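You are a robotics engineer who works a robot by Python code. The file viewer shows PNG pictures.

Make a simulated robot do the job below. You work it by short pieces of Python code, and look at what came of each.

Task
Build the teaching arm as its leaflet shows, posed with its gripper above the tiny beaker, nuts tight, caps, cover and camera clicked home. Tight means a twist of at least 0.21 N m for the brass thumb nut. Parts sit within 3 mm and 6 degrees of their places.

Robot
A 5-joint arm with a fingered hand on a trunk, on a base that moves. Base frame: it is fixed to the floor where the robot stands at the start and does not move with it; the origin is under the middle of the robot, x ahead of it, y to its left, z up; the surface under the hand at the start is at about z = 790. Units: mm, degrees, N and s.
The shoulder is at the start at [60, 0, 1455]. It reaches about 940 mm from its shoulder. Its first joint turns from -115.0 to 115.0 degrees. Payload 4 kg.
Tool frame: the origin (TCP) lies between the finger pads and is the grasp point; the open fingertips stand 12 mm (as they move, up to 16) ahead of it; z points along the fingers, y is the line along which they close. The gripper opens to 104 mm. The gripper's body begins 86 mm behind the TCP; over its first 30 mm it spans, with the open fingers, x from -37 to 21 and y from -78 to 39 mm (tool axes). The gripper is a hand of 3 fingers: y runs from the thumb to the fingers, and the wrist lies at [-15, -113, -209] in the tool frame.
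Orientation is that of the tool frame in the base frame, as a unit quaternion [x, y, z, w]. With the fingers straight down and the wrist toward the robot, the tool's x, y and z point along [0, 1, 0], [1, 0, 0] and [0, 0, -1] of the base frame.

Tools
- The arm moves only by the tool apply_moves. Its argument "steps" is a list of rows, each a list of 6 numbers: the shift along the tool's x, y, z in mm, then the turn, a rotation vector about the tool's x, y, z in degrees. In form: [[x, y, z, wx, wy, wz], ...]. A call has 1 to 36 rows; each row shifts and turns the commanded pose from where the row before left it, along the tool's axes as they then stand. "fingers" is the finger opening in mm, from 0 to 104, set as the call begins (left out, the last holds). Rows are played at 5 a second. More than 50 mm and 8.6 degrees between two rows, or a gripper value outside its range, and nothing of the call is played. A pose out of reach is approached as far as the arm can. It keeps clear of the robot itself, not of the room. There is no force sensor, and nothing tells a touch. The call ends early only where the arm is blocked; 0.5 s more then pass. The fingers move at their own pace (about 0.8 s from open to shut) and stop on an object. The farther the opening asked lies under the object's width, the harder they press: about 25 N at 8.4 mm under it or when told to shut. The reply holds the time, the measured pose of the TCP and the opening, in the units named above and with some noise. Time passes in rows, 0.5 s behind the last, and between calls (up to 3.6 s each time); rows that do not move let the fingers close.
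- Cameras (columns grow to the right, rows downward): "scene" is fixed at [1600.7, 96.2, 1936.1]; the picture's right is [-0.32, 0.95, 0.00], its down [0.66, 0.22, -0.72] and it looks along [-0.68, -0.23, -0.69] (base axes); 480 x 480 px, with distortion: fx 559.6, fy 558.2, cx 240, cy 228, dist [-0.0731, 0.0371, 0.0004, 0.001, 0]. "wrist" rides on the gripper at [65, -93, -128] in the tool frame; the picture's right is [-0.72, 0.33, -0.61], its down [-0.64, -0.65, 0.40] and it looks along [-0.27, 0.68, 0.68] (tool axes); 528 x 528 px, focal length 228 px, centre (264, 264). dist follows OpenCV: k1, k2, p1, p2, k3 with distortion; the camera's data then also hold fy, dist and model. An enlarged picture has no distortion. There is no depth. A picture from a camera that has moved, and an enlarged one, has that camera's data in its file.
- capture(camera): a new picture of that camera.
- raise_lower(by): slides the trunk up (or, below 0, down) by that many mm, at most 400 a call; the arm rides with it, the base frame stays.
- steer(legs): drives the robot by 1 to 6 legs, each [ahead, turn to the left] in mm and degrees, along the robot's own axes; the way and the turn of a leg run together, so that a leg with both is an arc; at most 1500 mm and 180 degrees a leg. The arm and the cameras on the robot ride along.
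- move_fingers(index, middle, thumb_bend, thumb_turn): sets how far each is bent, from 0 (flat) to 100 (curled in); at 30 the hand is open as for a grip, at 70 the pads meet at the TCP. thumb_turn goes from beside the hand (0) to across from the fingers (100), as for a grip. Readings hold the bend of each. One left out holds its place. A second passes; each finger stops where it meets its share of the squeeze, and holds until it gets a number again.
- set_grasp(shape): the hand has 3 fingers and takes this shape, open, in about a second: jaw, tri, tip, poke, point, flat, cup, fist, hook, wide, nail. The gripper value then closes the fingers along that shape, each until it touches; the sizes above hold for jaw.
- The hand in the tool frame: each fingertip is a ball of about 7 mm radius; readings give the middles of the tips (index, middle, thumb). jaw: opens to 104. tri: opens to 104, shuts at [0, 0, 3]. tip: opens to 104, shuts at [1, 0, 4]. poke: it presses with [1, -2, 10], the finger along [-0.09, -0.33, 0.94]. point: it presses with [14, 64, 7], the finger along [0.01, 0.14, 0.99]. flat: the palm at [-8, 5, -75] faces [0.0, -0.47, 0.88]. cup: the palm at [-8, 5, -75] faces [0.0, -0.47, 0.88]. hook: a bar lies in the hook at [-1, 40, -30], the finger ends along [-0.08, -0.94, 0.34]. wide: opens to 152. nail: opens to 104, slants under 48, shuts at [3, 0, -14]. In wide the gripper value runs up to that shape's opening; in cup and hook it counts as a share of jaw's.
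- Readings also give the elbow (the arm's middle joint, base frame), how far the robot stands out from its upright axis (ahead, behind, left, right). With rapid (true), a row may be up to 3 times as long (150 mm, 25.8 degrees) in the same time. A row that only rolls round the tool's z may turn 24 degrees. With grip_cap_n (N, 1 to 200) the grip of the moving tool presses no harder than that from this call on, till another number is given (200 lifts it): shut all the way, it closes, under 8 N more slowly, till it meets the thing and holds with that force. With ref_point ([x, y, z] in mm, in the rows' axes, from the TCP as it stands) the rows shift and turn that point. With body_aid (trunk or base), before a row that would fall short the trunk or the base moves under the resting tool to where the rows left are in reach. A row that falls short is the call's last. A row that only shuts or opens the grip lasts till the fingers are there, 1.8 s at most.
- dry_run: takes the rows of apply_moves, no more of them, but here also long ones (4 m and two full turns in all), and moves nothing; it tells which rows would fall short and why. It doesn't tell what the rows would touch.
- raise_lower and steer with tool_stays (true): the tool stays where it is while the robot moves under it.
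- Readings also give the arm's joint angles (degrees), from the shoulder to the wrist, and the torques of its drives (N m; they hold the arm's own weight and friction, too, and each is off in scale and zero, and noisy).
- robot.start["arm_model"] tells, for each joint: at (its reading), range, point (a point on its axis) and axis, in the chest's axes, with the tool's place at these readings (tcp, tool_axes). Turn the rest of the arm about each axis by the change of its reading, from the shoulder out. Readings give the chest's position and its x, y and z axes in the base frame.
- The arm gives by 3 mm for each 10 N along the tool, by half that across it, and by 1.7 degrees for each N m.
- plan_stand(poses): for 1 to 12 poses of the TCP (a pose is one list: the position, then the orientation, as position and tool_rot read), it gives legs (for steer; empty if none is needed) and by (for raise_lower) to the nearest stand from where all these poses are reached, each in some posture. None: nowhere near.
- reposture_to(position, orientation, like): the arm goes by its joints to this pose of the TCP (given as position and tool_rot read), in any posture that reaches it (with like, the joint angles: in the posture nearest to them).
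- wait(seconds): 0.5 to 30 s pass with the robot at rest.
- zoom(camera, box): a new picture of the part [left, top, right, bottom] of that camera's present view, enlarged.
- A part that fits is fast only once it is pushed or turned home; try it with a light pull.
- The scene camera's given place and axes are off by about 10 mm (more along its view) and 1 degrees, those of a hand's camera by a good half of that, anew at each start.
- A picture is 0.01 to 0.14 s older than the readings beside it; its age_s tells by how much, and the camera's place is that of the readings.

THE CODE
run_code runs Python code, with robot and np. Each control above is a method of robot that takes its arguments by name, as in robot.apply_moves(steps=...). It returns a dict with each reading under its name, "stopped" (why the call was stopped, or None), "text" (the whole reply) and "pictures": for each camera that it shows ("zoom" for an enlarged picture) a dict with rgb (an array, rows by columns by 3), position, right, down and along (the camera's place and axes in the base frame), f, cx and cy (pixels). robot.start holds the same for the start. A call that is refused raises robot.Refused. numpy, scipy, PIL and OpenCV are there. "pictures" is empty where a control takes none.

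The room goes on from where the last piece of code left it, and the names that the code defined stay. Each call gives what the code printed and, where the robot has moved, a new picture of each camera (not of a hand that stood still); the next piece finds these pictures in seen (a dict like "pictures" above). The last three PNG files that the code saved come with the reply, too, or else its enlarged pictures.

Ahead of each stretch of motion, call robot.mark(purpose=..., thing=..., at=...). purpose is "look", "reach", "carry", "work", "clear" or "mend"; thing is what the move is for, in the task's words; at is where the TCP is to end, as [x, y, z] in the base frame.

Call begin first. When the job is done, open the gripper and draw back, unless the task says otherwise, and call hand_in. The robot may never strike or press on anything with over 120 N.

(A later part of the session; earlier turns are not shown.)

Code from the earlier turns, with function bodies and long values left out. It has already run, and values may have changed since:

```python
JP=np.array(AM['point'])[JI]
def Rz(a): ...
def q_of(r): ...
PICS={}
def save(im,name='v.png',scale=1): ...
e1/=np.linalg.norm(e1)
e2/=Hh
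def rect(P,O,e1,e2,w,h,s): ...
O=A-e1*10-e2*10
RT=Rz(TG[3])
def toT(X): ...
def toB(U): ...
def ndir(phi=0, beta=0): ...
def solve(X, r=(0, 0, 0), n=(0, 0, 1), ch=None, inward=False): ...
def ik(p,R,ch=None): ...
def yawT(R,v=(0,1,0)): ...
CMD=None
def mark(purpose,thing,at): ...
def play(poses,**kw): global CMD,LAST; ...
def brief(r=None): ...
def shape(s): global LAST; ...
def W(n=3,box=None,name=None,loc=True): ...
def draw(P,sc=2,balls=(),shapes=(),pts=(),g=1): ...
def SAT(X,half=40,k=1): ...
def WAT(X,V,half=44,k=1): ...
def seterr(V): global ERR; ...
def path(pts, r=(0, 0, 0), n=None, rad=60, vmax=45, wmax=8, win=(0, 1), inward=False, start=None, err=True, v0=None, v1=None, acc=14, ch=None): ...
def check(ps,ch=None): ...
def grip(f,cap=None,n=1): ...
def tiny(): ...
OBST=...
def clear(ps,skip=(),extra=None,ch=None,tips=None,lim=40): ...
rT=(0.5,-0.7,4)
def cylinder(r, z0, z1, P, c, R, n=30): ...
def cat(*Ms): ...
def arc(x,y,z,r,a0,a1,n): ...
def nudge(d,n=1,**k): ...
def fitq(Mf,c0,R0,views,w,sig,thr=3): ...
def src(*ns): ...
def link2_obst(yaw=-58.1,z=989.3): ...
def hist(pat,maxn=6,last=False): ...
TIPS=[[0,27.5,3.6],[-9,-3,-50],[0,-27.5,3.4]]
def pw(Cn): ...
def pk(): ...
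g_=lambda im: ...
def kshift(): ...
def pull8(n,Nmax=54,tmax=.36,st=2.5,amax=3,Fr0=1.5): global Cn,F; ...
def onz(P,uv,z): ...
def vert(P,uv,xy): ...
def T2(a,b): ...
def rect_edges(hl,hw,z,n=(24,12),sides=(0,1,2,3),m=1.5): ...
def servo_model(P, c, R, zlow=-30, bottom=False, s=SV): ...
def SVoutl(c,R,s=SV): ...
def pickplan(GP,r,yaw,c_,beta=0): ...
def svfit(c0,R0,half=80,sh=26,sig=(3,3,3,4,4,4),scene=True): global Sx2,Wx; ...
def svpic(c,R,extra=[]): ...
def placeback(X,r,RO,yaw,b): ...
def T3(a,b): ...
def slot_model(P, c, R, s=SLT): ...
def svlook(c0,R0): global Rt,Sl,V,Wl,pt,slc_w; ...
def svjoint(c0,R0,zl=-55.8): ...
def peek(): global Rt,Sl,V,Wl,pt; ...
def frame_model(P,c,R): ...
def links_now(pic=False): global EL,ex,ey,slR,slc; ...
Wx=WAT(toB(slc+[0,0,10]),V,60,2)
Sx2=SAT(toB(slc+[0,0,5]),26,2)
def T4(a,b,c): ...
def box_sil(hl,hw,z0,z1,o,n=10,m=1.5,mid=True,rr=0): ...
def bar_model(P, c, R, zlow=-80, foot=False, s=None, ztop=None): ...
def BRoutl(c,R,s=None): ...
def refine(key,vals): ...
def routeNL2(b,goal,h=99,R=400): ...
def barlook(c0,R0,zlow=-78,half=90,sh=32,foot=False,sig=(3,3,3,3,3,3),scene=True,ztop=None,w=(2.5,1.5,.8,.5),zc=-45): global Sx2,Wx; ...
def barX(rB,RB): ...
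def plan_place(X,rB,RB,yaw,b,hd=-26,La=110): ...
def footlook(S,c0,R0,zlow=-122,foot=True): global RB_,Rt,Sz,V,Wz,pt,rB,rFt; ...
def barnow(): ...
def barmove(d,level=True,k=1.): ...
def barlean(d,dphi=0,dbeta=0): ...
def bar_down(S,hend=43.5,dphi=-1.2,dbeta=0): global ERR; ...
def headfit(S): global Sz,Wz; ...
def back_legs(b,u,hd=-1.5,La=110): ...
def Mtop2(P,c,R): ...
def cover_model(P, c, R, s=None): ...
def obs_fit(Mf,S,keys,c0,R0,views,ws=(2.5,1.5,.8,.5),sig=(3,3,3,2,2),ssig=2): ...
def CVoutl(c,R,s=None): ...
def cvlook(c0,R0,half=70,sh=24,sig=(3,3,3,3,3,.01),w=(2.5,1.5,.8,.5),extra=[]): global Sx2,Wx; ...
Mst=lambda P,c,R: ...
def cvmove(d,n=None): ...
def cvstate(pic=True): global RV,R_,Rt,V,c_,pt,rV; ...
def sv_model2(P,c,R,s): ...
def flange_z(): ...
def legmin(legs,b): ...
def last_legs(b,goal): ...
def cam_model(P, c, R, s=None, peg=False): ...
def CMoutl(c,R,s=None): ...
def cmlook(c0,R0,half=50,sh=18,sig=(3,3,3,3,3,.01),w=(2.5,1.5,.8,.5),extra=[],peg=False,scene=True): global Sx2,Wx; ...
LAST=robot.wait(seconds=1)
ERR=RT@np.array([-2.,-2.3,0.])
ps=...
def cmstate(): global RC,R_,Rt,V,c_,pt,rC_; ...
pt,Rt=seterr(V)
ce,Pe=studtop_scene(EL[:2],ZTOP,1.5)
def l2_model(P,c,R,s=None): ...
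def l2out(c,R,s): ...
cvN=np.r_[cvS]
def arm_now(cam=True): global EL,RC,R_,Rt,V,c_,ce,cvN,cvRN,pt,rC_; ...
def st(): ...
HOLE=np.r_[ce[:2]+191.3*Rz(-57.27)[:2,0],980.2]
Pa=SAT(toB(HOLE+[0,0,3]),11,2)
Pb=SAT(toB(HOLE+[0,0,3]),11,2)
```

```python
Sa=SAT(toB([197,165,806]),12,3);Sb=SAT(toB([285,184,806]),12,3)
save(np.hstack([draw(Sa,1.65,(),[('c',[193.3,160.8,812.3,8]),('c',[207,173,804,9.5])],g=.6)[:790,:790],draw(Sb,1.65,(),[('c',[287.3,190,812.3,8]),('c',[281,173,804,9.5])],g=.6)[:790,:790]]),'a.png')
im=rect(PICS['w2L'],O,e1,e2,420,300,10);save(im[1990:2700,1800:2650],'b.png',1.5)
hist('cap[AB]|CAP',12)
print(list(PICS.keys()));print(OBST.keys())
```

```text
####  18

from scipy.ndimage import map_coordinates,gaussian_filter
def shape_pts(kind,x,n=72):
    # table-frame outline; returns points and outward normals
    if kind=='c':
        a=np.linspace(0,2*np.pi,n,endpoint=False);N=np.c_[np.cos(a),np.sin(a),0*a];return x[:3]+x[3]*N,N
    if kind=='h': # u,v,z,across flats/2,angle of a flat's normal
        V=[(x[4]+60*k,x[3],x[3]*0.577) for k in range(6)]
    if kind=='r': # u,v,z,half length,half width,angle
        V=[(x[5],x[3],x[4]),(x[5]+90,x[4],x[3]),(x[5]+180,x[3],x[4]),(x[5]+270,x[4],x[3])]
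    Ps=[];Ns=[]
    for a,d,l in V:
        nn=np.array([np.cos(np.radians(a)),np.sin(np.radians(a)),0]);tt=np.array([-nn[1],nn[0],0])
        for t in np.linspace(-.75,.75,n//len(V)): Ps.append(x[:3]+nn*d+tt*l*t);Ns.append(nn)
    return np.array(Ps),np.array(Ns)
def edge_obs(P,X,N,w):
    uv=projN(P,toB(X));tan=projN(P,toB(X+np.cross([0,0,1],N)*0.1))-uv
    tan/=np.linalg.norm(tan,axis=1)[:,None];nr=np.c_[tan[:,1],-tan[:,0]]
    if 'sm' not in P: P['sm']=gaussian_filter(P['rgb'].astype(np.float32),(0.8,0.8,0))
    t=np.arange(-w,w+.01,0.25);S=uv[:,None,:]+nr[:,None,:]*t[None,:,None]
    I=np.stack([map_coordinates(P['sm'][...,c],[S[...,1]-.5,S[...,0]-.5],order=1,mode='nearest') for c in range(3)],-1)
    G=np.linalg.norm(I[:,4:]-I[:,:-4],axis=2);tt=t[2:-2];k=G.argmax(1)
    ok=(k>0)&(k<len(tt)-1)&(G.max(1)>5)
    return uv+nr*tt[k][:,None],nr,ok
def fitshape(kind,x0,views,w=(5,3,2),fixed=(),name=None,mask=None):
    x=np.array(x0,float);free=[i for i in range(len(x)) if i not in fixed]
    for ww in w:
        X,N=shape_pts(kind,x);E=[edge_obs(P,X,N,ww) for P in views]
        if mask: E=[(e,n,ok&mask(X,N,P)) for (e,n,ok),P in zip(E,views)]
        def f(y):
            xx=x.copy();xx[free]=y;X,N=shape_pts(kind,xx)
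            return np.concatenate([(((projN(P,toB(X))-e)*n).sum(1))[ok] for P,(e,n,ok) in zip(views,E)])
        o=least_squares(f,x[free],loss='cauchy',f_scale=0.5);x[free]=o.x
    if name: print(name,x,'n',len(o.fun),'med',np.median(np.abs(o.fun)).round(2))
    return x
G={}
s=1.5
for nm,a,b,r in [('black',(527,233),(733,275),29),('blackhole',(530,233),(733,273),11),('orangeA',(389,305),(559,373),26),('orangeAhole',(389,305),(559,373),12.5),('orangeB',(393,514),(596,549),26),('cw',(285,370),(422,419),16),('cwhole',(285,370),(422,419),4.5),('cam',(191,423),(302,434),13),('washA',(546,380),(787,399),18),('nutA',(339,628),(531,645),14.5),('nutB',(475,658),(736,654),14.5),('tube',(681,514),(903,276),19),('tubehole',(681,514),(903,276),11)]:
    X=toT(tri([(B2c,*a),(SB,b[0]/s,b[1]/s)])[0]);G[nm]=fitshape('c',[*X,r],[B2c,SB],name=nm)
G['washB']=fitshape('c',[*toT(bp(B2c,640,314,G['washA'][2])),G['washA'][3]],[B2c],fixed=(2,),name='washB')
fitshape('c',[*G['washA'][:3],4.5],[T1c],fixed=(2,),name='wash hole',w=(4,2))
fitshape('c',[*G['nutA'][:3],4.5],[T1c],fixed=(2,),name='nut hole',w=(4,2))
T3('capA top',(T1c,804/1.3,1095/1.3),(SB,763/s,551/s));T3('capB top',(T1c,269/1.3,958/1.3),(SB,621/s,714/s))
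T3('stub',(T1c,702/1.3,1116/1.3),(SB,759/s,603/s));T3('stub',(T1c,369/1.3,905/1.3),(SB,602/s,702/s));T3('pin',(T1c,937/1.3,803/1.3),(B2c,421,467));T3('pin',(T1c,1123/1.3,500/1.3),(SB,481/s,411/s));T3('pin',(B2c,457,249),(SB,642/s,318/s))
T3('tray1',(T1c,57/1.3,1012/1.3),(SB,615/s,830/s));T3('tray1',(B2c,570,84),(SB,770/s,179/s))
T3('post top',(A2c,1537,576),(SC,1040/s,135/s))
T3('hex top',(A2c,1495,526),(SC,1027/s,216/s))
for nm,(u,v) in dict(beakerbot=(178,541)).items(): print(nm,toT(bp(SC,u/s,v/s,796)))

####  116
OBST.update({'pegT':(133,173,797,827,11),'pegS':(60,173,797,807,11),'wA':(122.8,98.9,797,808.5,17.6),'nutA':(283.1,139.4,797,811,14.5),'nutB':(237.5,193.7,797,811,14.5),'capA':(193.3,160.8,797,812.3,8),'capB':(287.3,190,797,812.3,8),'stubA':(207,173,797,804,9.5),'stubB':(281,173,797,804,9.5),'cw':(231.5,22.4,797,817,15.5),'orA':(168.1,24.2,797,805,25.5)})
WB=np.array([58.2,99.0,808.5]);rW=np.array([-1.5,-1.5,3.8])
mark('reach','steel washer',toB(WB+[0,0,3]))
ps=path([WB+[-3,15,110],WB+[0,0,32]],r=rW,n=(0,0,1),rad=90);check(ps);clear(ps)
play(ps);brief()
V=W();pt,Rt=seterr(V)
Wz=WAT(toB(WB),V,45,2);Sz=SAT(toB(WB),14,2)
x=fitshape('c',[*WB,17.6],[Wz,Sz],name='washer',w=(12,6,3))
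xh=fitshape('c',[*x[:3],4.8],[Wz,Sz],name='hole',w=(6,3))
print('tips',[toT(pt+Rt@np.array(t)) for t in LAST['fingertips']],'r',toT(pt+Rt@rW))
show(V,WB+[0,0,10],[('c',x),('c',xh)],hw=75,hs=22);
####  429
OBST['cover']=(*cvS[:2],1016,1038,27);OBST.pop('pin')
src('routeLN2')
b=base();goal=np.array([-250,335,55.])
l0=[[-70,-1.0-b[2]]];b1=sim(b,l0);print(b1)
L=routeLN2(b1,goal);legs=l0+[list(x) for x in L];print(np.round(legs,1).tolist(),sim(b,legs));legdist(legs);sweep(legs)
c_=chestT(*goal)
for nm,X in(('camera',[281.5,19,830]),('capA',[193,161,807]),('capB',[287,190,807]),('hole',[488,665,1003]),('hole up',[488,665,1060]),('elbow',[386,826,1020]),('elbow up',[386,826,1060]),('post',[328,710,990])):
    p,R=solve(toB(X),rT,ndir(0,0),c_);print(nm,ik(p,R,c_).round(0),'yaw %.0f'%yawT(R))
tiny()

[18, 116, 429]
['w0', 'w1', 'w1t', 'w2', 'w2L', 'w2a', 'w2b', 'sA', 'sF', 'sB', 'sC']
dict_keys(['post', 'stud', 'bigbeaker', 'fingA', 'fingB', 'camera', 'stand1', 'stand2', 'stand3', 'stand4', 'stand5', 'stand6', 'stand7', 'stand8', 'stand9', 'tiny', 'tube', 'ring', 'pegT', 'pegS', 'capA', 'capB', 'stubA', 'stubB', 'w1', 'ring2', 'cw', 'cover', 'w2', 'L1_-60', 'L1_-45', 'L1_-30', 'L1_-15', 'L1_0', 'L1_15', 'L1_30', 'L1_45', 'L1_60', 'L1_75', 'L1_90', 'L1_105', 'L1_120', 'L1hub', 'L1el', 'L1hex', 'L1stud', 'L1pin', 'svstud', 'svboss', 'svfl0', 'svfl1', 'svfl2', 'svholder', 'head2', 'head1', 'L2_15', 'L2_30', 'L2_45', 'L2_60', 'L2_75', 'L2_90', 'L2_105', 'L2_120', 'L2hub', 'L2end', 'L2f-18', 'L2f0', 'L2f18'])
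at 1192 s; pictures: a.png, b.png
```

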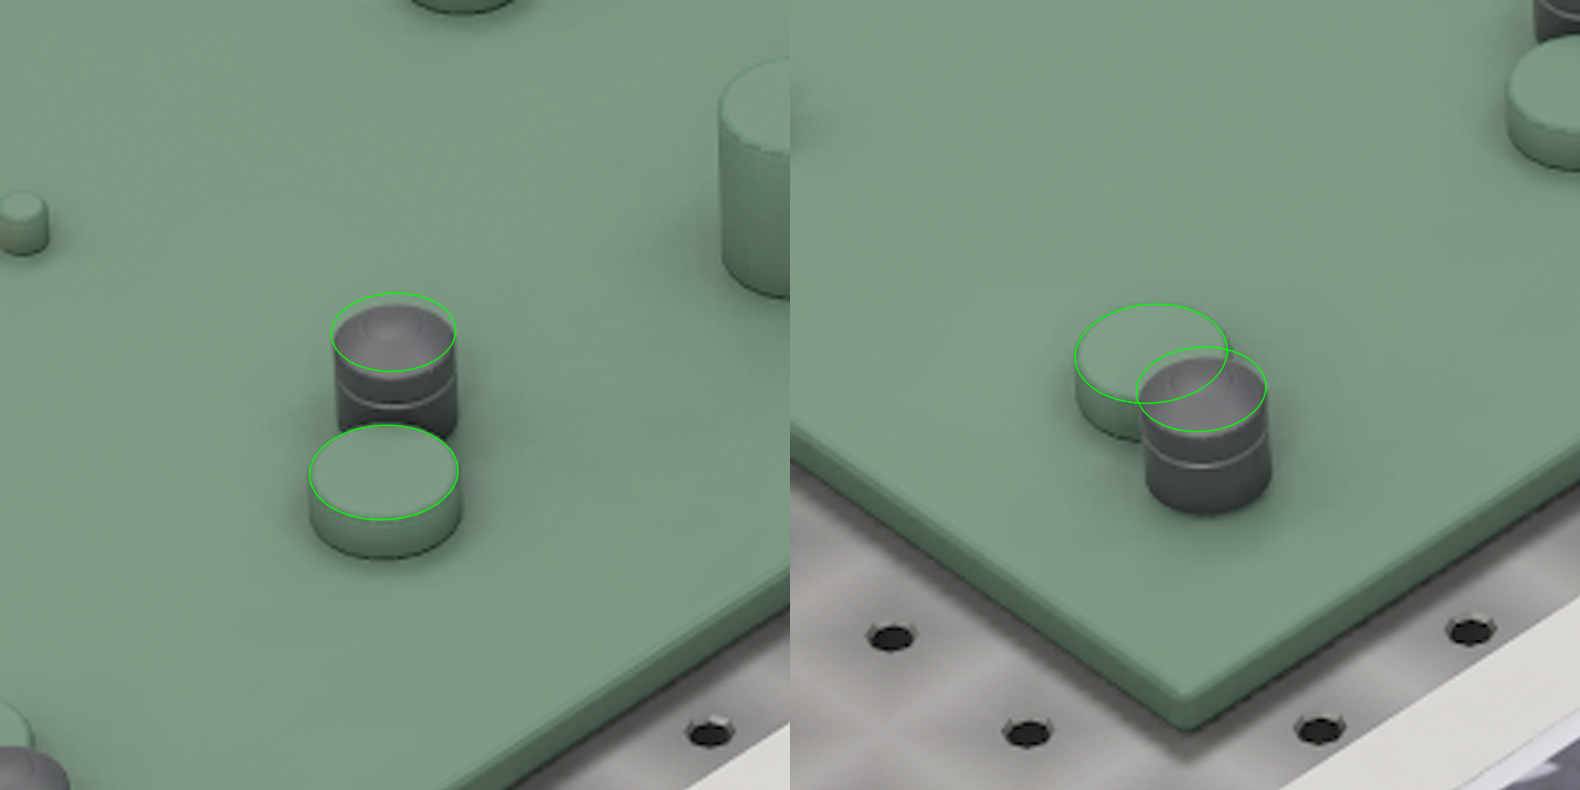

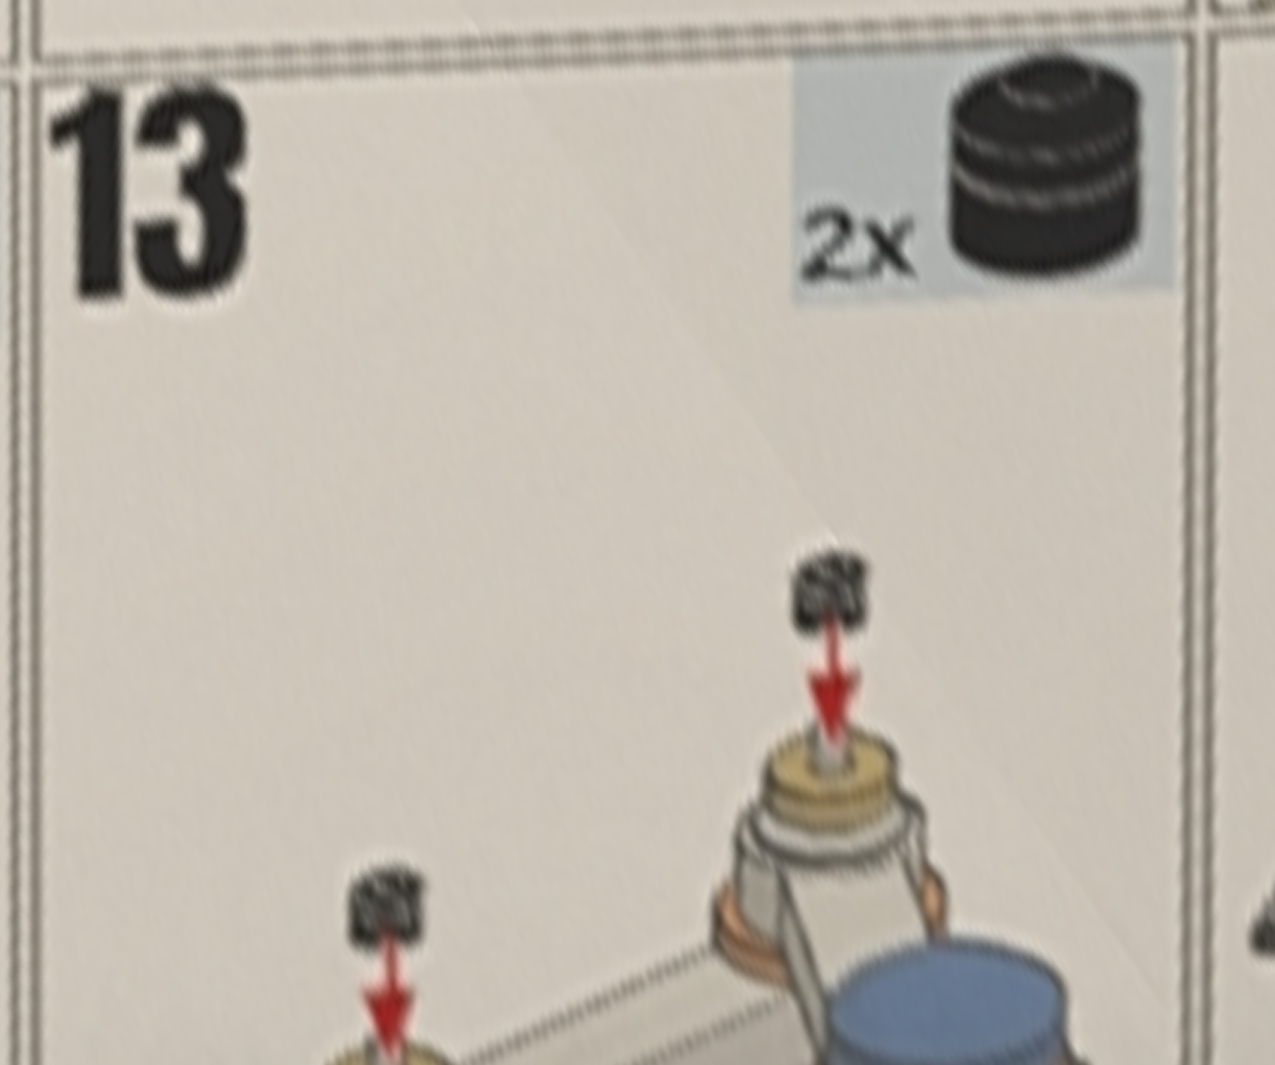

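```python
CP=dict(r=8.,hs=7.5,h=12.5,hr=14.5,rr=4.2)
def cap_model(P,c,R,s=None,bottom=True):
    s=s or CP;o=R.T@(toT(P['position'])-c);a=np.degrees(np.arctan2(o[1],o[0]))
    E=[arc(0,0,s['h'],s['r']-.25,a-70,a+70,24),cylinder(s['r'],1.5,s['h']-1.5,P,c,R,16)]
    if bottom:E+=[arc(0,0,.3,s['r']-.3,a-70,a+70,30)]
    return cat(*E)
def CPoutl(c,R,s=None):
    s=s or CP;return [('x',toB(c+arc(0,0,z,r,0,360,60)[0]@R.T)) for z,r in((0,s['r']),(s['hs'],s['r']),(s['h'],s['r']),(s['hr'],s['rr']))]
cB,RB_,s_=obs_fit(cap_model,CP,['r','h'],np.array([287.3,190,797.5]),np.eye(3),[Sb],sig=(3,3,.01,.01,.01))
cA,RA_,s2_=obs_fit(lambda P,c,R,s:cap_model(P,c,R,s,False),s_,[],np.array([193.3,160.8,797.5]),np.eye(3),[Sa],sig=(3,3,.01,.01,.01))
save(np.hstack([draw(Sa,4,(),CPoutl(cA,RA_,s_),g=.6)[500:1290,560:1350],draw(Sb,4,(),CPoutl(cB,RB_,s_),g=.6)[650:1440,600:1390]]),'a.png')
hist("shape\('tip'\)",8)
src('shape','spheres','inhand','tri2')
St=SAT(toB([190,110,800]),64,1);save(draw(St,2.5,g=.8),'b.png')
```

```text
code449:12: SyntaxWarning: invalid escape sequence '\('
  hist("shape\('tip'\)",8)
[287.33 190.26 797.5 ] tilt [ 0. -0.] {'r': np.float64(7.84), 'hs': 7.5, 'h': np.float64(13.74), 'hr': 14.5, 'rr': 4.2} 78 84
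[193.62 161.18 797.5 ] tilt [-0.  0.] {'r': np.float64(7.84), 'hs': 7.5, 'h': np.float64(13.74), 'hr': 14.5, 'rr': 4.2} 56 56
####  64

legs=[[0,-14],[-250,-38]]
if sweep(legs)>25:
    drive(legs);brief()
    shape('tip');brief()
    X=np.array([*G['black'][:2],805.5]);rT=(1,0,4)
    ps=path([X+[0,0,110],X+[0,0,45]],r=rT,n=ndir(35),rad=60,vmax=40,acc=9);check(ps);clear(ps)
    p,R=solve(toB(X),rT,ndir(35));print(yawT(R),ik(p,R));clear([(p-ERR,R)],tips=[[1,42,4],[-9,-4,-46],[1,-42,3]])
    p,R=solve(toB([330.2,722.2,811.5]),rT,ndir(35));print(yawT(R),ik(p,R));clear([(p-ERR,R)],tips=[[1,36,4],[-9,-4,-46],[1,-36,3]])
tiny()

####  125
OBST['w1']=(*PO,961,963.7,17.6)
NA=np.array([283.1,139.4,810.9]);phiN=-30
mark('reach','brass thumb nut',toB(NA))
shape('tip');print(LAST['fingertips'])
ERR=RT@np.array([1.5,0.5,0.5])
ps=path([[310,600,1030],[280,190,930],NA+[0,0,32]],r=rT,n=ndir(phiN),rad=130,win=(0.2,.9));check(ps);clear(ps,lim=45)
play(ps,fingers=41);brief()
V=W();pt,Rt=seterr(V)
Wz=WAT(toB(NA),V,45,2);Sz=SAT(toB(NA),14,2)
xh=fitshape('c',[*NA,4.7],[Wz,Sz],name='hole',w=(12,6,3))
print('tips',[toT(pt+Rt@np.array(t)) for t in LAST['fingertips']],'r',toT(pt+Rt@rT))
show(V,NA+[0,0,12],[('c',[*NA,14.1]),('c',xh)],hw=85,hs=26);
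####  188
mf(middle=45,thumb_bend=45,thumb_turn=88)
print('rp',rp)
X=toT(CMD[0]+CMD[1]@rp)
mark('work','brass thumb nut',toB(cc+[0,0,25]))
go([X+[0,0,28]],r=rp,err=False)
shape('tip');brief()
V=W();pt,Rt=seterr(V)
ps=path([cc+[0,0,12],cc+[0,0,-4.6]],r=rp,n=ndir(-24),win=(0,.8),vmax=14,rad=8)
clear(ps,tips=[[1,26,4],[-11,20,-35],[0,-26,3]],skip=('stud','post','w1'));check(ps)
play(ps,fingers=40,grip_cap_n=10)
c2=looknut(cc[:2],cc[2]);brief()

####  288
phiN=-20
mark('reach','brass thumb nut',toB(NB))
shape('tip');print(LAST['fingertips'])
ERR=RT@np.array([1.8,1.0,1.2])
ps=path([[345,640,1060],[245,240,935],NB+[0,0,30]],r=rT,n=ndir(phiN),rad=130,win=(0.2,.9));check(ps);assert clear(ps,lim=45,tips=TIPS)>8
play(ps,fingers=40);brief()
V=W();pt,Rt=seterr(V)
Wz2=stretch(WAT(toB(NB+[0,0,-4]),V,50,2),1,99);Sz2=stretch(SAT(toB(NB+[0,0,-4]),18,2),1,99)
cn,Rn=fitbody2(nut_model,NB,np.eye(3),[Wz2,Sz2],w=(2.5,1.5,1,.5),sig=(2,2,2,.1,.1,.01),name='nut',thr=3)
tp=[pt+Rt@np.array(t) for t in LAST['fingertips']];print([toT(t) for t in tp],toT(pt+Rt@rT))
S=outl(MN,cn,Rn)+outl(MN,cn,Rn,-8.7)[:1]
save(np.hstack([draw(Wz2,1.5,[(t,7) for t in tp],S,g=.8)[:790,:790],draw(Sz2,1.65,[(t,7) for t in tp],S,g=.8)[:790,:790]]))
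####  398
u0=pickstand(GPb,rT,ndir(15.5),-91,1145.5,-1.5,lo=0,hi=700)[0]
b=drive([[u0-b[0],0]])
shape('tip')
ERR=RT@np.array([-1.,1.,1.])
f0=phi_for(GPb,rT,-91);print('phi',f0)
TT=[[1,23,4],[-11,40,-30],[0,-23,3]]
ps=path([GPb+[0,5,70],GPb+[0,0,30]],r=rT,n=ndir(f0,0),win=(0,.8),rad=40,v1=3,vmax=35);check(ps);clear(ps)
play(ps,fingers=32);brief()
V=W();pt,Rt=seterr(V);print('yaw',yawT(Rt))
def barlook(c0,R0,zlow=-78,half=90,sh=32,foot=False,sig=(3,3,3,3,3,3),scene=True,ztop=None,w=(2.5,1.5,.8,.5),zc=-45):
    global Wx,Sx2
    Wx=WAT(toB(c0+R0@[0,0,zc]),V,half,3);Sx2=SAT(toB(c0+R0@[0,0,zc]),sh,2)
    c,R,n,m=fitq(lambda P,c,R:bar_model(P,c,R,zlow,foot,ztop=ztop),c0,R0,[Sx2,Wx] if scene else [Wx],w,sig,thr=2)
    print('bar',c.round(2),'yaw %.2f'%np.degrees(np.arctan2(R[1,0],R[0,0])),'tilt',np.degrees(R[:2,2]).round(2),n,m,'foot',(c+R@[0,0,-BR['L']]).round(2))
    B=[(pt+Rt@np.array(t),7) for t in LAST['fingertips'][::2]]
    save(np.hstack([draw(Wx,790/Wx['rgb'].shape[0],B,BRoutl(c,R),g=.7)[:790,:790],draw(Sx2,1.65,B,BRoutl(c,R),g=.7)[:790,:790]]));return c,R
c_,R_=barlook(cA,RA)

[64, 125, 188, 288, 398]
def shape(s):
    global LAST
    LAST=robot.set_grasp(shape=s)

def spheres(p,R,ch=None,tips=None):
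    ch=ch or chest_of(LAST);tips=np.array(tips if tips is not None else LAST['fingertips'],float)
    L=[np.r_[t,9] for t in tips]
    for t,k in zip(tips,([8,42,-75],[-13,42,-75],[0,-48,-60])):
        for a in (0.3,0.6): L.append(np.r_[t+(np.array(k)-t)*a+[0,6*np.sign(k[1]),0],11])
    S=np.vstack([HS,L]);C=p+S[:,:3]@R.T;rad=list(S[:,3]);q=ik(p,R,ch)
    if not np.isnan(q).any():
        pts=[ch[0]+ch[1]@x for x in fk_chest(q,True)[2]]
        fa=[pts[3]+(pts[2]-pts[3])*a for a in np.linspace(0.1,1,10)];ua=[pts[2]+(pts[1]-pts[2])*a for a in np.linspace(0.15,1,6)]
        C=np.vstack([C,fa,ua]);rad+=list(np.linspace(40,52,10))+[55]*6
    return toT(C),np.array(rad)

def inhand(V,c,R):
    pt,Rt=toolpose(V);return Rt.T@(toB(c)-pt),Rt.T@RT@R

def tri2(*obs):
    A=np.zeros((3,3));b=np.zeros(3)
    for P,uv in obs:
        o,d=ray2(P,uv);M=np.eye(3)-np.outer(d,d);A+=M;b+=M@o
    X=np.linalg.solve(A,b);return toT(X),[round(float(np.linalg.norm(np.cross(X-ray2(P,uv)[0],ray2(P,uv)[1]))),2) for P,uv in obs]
at 1192 s; pictures: a.png, b.png
```

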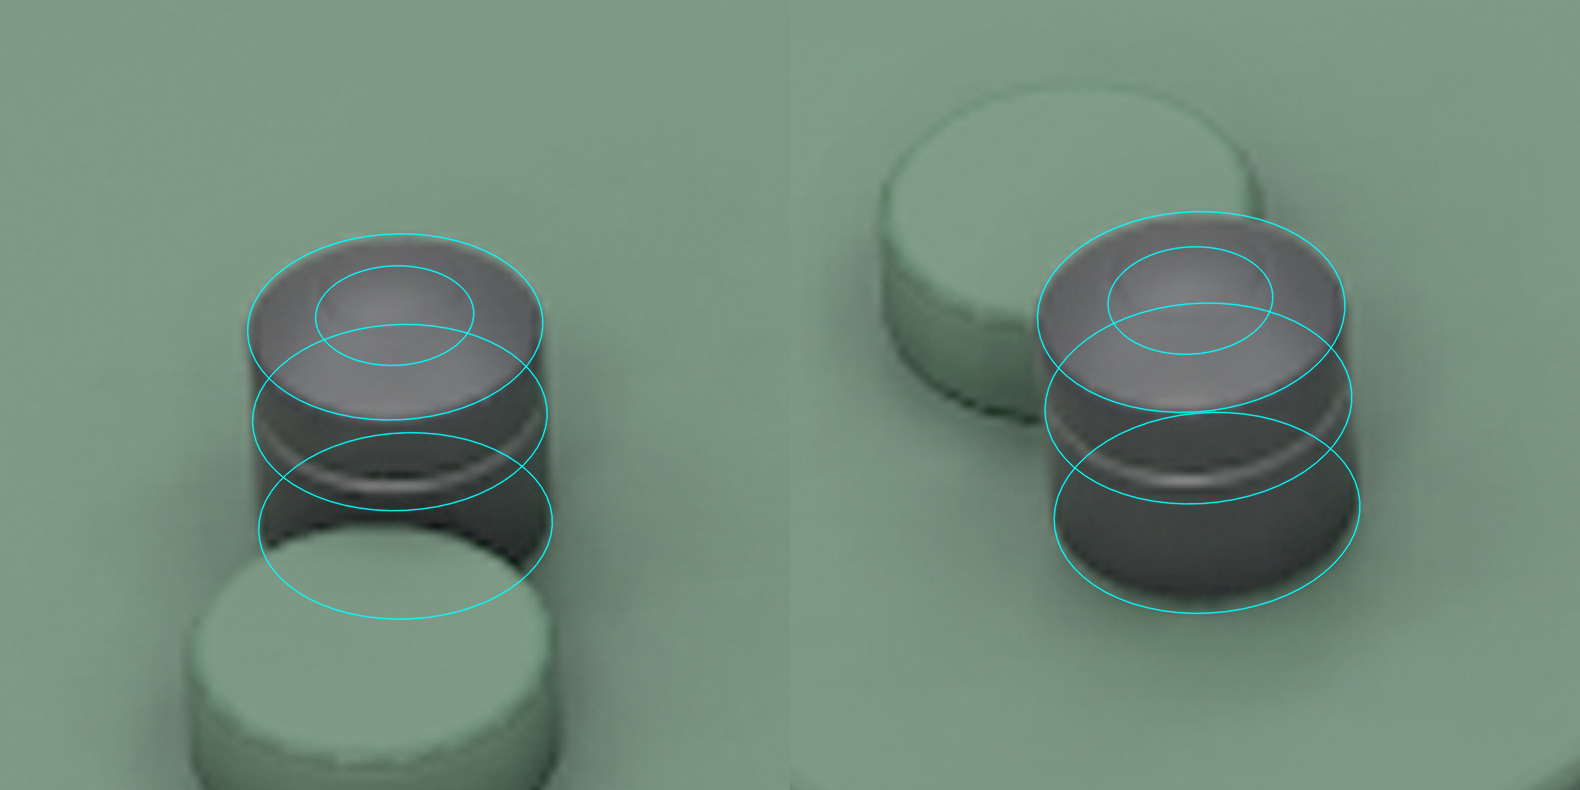

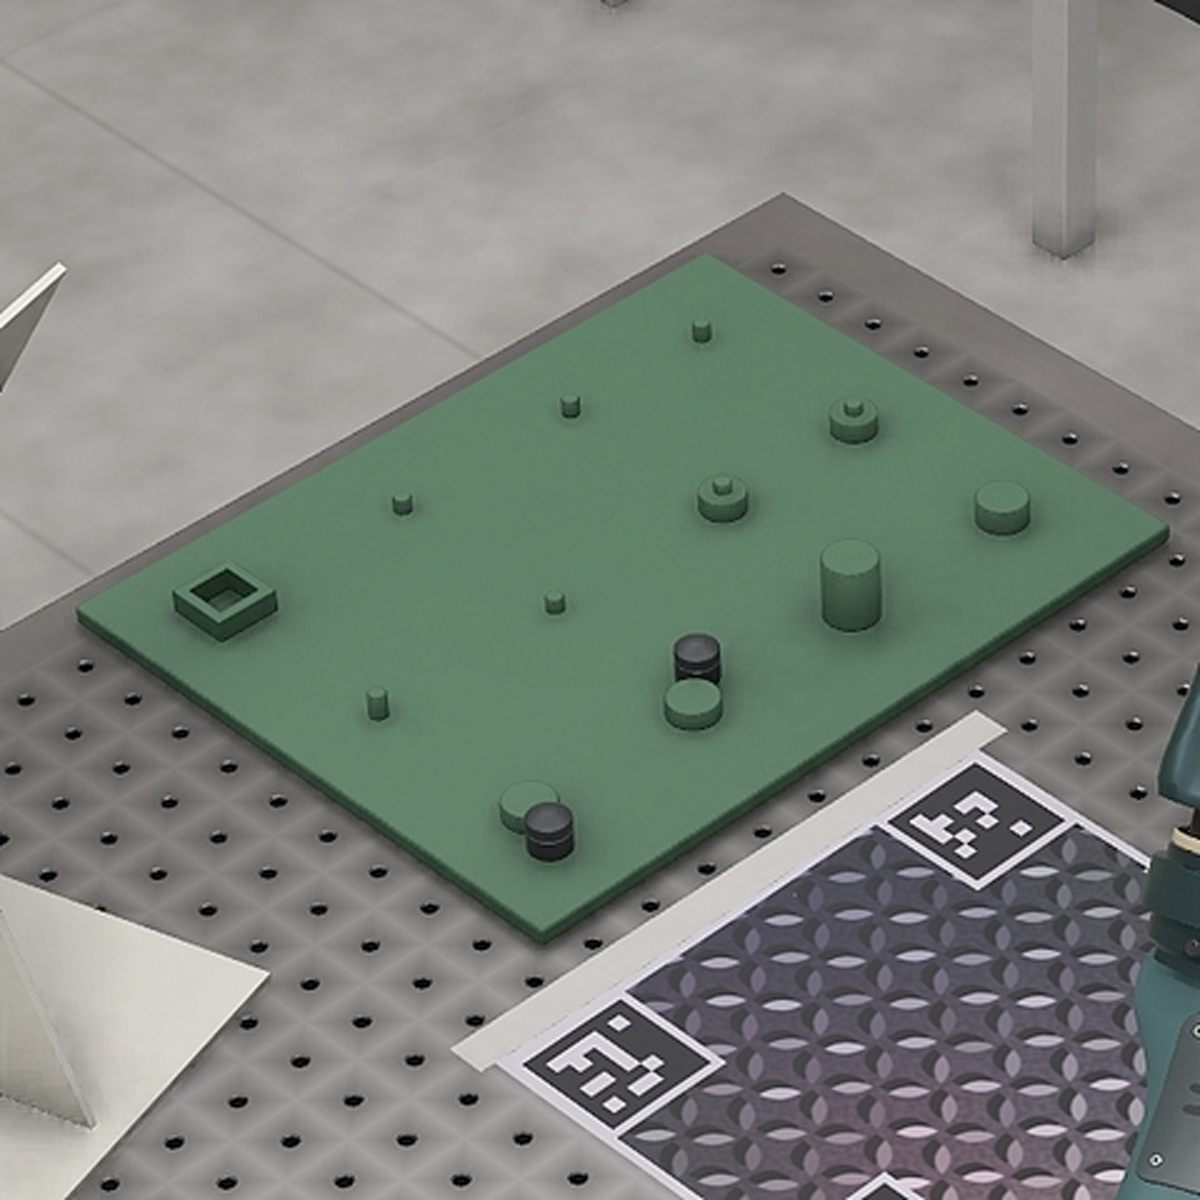

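```python
slR=Rz(-57.4+90);ex,ey=slR[:,0],slR[:,1];link2_obst(-57.4)
OBST['cover']=(*cvN[:2],1016,1038,27.5);OBST['camera']=(*HOLE[:2],980,1011,12.8)
print('tips',[toT(pt+Rt@np.array(t)).round(1) for t in LAST['fingertips']],'yaw',yawT(Rt))
for t in LAST['fingertips']:
    x=toT(pt+Rt@np.array(t));print('to cover axis %.1f'%np.linalg.norm((x-cvN)[:2]),'to camera axis %.1f'%np.linalg.norm((x-HOLE)[:2]))
X0=toT(CMD[0])
mark('clear','camera',CMD[0]+ERR+RT@(-70*ey+[0,0,45]))
grip(44,None,2);print(LAST['fingertips'])
st()
ps=path([X0-7*ey+[0,0,9],X0-30*ey+[0,0,30],X0+[10,-75,45]],err=False,rad=15,v0=3,vmax=25);check(ps);clear(ps,lim=15)
for i in(0,1,2,3):print([round(np.linalg.norm((toT(ps[i][0]+ERR+ps[i][1]@np.array(t))-HOLE)[:2]),1) for t in LAST['fingertips']],toT(ps[i][0]+ERR).round(1))
```

```text
tips [array([ 499.2,  677.4, 1000. ]), array([ 507. ,  662.6, 1001.1]), array([ 474.8,  661.5, 1000.7])] yaw 20.601505823052886
to cover axis 37.6 to camera axis 15.3
to cover axis 53.1 to camera axis 15.9
to cover axis 38.2 to camera axis 16.6
[[6.1, 28.7, 4.6], [-10.5, 29.0, 4.7], [0.5, -29.6, 3.2]]
elbow [388.   825.19] link1 62.57 | cover [ 468.84  698.91 1016.78] tilt [0.  0.1] link2 -57.38 len 149.9
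   F [-0.6 -0.5  0.1] ERR [-2.8 -2.7 -0.4] TCP [ 489.5  667.9 1003.1] span 58.3
Traceback (most recent call last):
  File "code450", line 10, in <module>
    ps=path([X0-7*ey+[0,0,9],X0-30*ey+[0,0,30],X0+[10,-75,45]],err=False,rad=15,v0=3,vmax=25);check(ps);clear(ps,lim=15)
                                                                                              ~~~~~^^^^
  File "code27", line 36, in check
    Q=np.array([ik(p,R,ch) for p,R in ps]);bad=np.isnan(Q).any() or (Q<JR[:,0]+1).any() or (Q>JR[:,1]-1).any()
                ~~^^^^^^^^
  File "code24", line 25, in ik
    c=(D*D-L1*L1-L2*L2)/(2*L1*L2)
                 ~~^~~
TypeError: unsupported operand type(s) for *: 'dict' and 'dict'
at 1194 s; pictures: scene, wrist, v.png
```

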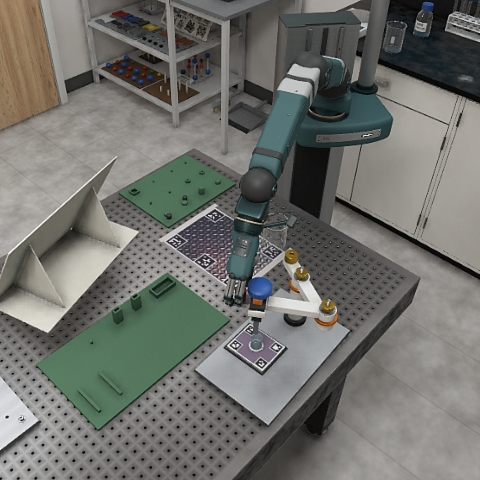

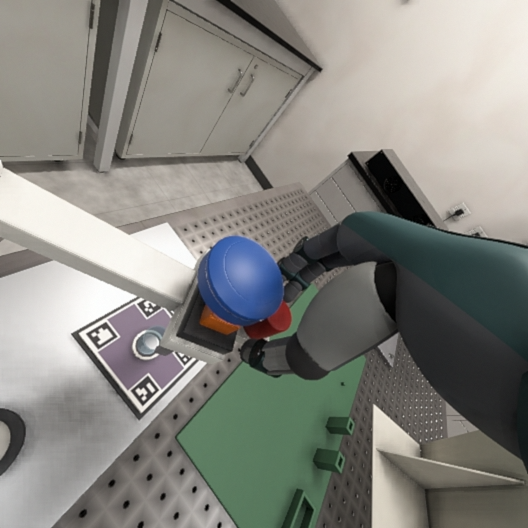

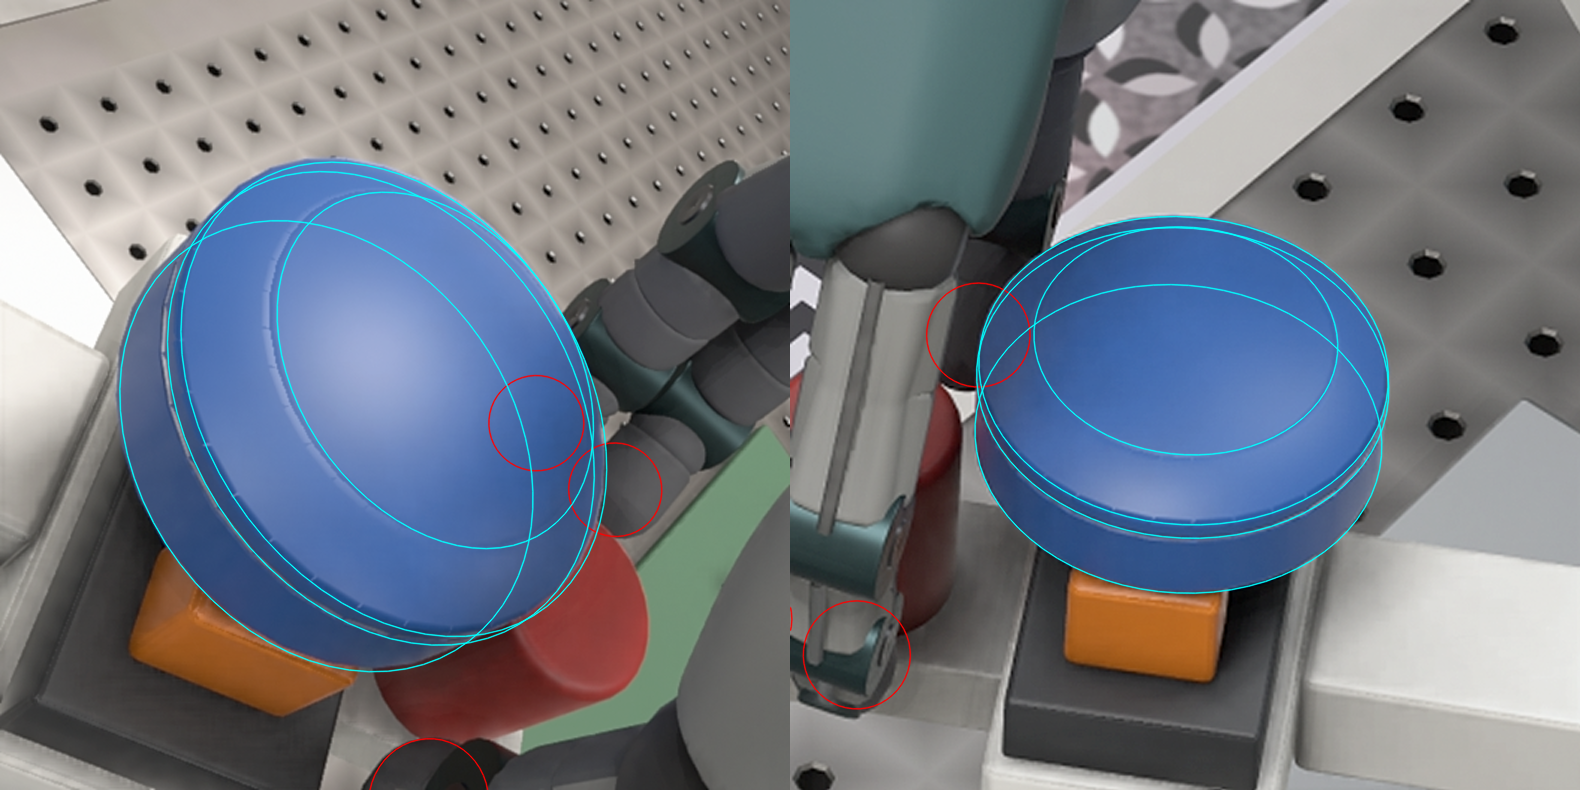

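```python
hist(r'L1\s*=|L1,L2\s*=',3)
tiny()
```

```text
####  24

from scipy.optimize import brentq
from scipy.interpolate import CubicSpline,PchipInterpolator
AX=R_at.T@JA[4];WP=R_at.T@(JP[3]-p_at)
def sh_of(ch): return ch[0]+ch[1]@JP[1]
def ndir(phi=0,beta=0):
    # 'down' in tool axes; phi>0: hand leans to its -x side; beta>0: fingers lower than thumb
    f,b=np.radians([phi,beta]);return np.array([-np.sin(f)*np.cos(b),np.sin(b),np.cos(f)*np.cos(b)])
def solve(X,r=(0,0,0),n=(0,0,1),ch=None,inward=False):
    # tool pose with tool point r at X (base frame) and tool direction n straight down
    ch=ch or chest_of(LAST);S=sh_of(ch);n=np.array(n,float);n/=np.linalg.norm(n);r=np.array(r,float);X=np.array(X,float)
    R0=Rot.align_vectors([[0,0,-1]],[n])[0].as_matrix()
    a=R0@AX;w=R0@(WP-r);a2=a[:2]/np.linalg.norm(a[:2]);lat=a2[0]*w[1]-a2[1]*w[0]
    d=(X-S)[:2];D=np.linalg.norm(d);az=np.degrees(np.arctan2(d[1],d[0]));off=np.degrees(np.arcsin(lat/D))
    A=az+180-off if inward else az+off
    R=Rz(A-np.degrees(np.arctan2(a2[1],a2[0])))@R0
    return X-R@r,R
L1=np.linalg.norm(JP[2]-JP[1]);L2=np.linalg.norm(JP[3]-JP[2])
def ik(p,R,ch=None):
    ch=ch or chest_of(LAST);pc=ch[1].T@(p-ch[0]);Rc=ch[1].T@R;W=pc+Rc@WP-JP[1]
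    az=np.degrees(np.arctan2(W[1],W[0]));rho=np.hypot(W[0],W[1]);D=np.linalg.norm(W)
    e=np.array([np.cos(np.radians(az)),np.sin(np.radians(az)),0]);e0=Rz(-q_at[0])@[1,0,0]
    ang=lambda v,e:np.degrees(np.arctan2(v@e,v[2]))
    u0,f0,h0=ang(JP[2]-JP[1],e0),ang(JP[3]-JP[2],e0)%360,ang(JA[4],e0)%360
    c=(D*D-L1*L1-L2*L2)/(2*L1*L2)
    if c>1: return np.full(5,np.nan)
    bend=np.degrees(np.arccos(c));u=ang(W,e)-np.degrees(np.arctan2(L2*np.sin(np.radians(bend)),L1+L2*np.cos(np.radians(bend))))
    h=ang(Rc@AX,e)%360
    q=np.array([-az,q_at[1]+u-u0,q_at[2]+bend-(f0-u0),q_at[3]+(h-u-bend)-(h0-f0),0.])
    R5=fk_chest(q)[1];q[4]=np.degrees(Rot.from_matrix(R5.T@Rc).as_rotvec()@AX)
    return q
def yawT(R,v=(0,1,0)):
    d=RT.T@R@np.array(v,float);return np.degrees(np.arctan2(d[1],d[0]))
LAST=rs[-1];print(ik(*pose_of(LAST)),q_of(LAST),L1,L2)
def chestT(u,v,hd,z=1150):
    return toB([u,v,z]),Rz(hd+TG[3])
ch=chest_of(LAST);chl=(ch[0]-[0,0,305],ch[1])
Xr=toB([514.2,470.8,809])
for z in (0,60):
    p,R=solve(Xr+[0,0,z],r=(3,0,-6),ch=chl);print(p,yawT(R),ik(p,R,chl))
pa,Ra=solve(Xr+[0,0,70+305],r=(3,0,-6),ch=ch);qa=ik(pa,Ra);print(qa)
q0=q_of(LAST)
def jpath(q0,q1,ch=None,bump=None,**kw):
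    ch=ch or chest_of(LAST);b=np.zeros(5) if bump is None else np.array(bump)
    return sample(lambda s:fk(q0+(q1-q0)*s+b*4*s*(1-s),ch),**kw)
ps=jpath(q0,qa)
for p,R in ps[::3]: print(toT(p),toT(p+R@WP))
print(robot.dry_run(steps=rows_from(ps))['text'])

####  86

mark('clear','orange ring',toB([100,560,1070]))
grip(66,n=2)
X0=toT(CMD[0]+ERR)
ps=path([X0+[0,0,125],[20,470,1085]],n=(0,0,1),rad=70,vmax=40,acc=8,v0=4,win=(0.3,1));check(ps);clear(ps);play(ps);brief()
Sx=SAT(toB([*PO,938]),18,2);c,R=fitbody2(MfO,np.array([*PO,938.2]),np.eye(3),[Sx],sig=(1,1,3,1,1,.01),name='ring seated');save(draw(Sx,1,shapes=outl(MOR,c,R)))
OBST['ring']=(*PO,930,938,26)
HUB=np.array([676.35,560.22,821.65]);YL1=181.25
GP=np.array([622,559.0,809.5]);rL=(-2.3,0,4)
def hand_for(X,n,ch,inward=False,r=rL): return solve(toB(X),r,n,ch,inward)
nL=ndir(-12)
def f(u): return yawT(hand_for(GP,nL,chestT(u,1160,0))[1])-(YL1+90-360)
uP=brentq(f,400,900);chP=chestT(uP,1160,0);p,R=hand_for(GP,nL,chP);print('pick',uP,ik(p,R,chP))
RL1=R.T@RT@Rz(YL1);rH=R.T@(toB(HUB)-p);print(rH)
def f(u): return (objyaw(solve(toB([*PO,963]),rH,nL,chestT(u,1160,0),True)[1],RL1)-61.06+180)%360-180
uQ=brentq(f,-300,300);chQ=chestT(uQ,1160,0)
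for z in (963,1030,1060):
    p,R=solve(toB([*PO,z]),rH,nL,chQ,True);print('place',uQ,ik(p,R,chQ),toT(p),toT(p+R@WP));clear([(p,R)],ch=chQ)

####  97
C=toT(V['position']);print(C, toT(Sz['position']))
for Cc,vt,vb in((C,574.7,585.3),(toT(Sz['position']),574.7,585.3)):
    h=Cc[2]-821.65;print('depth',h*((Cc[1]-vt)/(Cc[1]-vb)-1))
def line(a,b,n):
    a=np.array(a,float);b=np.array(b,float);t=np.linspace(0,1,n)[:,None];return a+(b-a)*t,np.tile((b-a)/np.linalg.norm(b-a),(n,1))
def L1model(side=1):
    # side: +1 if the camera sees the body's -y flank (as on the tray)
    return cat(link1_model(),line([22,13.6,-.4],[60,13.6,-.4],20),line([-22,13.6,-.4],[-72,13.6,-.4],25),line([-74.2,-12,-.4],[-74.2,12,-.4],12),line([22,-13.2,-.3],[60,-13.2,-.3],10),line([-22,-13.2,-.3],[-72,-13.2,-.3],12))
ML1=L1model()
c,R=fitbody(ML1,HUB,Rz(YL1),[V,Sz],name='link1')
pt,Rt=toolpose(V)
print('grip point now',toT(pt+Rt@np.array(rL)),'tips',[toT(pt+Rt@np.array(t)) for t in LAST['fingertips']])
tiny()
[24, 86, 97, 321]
at 1194 s; pictures: none.png
```

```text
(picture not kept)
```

```python
L2=np.linalg.norm(JP[3]-JP[2]);print(ik(*CMD),q_of(LAST))
ps=path([X0-5*ey+[0,0,10],X0+[10,-28,30],X0+[12,-85,40]],err=False,rad=15,v0=3,vmax=25);ok=check(ps);clear(ps,lim=15)
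gaps=[]
for i in range(min(6,len(ps))):
    T_=[toT(ps[i][0]+ERR+ps[i][1]@np.array(t)) for t in LAST['fingertips']]
    print([round(float(np.linalg.norm((x-HOLE)[:2]))-19.8,1) for x in T_],[round(float(np.linalg.norm((x-cvN)[:2]))-34.5,1) for x in T_],toT(ps[i][0]+ERR).round(1))
print(rT,TIPS)
rP=np.array([.5,-.8,3.8])
cB=np.array([287.33,190.26,798.3])
for X in(cB+[0,0,8],cB+[0,0,38],np.array([193.6,161.2,806.3])):
    p,R=solve(toB(X),rP,ndir(0,0));print(ik(p,R).round(1),'yaw %.0f'%yawT(R));clear([(p-ERR,R)],tips=[[1,22,4],[-11,40,-30],[0,-22,3]],lim=60)
tiny()
```

```text
[33.43 55.72 56.64 29.48  0.39] [33.3 55.3 57.6 28.9  0.5]
rows 8 q range [33.43 49.63 55.71 29.48  0.39] [39.85 55.72 61.23 32.34  0.48] ok
clear {'camera': (7, 2, 12), 'cover': (11, 0, 17), 'svfl0': (6, 0, 12), 'svfl1': (14, 0, 12), 'svfl2': (14, 0, 10), 'head2': (14, 0, 17), 'L2end': (13, 0, 11), 'L2f-18': (6, 0, 12), 'L2f0': (14, 0, 12), 'L2f18': (12, 0, 10)}
[10.4, 9.7, 10.4] [13.4, 25.4, 7.0] [ 489.5  667.9 1003.1]
[10.2, 10.4, 9.9] [14.7, 26.9, 8.1] [ 490.3  666.6 1006.1]
[9.7, 11.9, 9.4] [17.5, 30.1, 11.1] [ 491.9  663.2 1011.6]
[9.9, 17.3, 11.7] [25.7, 39.3, 20.8] [ 495.5  652.9 1022.2]
[17.4, 30.3, 23.9] [40.7, 55.6, 38.9] [ 499.4  634.1 1033.4]
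[32.2, 47.6, 43.2] [58.3, 74.0, 60.1] [ 500.5  612.1 1038. ]
(0.5, -0.7, 4) [[0, 27.5, 3.6], [-9, -3, -50], [0, -27.5, 3.4]]
[ 77.2  48.9 113.3 -19.2   0. ] yaw -23
clear {'stand1': (42, 0, 0), 'capA': (57, 0, 17), 'capB': (4, 0, 12), 'stubA': (41, 0, 17), 'stubB': (10, 0, 12)}
[ 77.2  44.2 115.  -16.2   0. ] yaw -23
clear {'stand1': (42, 0, 0), 'capB': (19, 0, 10), 'stubA': (56, 0, 12), 'stubB': (29, 0, 10)}
[ 85.   44.7 127.4 -29.1   0. ] yaw -31
clear {'pegT': (9, 0, 17), 'capA': (4, 0, 12), 'stubA': (6, 0, 10), 'stubB': (48, 0, 13)}
at 1194 s; pictures: none.png
```

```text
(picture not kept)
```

```python
play(ps)
mark('reach','black cap',toB(cB+[0,0,12]))
shape('tip')
ERR=RT@np.array([-.5,1.,1.])
TT=[[1,22,4],[-10,-3,-50],[0,-22,3]]
ps=path([[400,400,1000],cB+[-6,22,95],cB+[0,0,34]],r=rP,n=ndir(0,0),rad=110,v1=3);ok=check(ps);cl=clear(ps,lim=45,tips=TT)
if ok and cl>8:
    play(ps,fingers=30);brief()
    V=W();pt,Rt=seterr(V)
    def cplook(c0,R0,half=34,sh=12,sig=(3,3,2,3,3,.01),w=(2,1.2,.7,.4),extra=[],scene=True,fit=True,g=.6):
        global Wx,Sx2
        Wx=WAT(toB(c0+[0,0,4]),V,half,3);Sx2=SAT(toB(c0+[0,0,4]),sh,3)
        c,R=c0,R0
        if fit:
            c,R,n,m=fitq(cap_model,c0,R0,[Sx2,Wx] if scene else [Wx],w,sig,thr=2);print('cap',c.round(2),'tilt',np.degrees(R[:2,2]).round(2),n,m)
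        B=[(pt+Rt@np.array(t),7) for t in LAST['fingertips'][::2]]
        save(np.hstack([draw(Wx,790/Wx['rgb'].shape[0],B,CPoutl(c,R)+extra,g=g)[:790,:790],draw(Sx2,1.65,B,CPoutl(c,R)+extra,g=g)[:790,:790]]));return c,R
    CP.update(r=7.85,hs=8.3,h=12.9,hr=14.3,rr=4.2)
    cplook(cB,np.eye(3),fit=False)
```

```text
rows 16 q range [ 39.84  30.75  61.24 -16.65   0.  ] [ 77.25  49.63 117.79  30.97   0.49] ok
clear {'stand1': (42, 16, 0), 'capB': (16, 16, 12), 'stubB': (25, 16, 10)}
t 1200 T [288.5  187.97 832.9 ] gap 28.5 q [ 77.2  45.2 114.7 -16.7   0. ] yawT -22.9 tips [[0.8, 22.3, 3.7], [-8.7, -4.1, -48.2], [0.0, -23.1, 3.3]] bend [58.0, 93.0, 59.0, 100.0]
   meas-cmd (T) [ 0.12 -0.51 -2.2 ] rot [0.08 0.24 0.  ] tq [ -0.2  -25.13  -3.16  -0.62  -0.01]
locate n 66 rms 0.58 shift(T) [-2.28  1.92  0.14] rot [ 0.02  0.16 -0.06]
true T [288.04 188.04 834.7 ] ERR(T) [-0.34 -0.45 -0.4 ] rot err(T) [-0.04  0.12  0.04]
at 1200 s; pictures: scene, wrist, v.png
```

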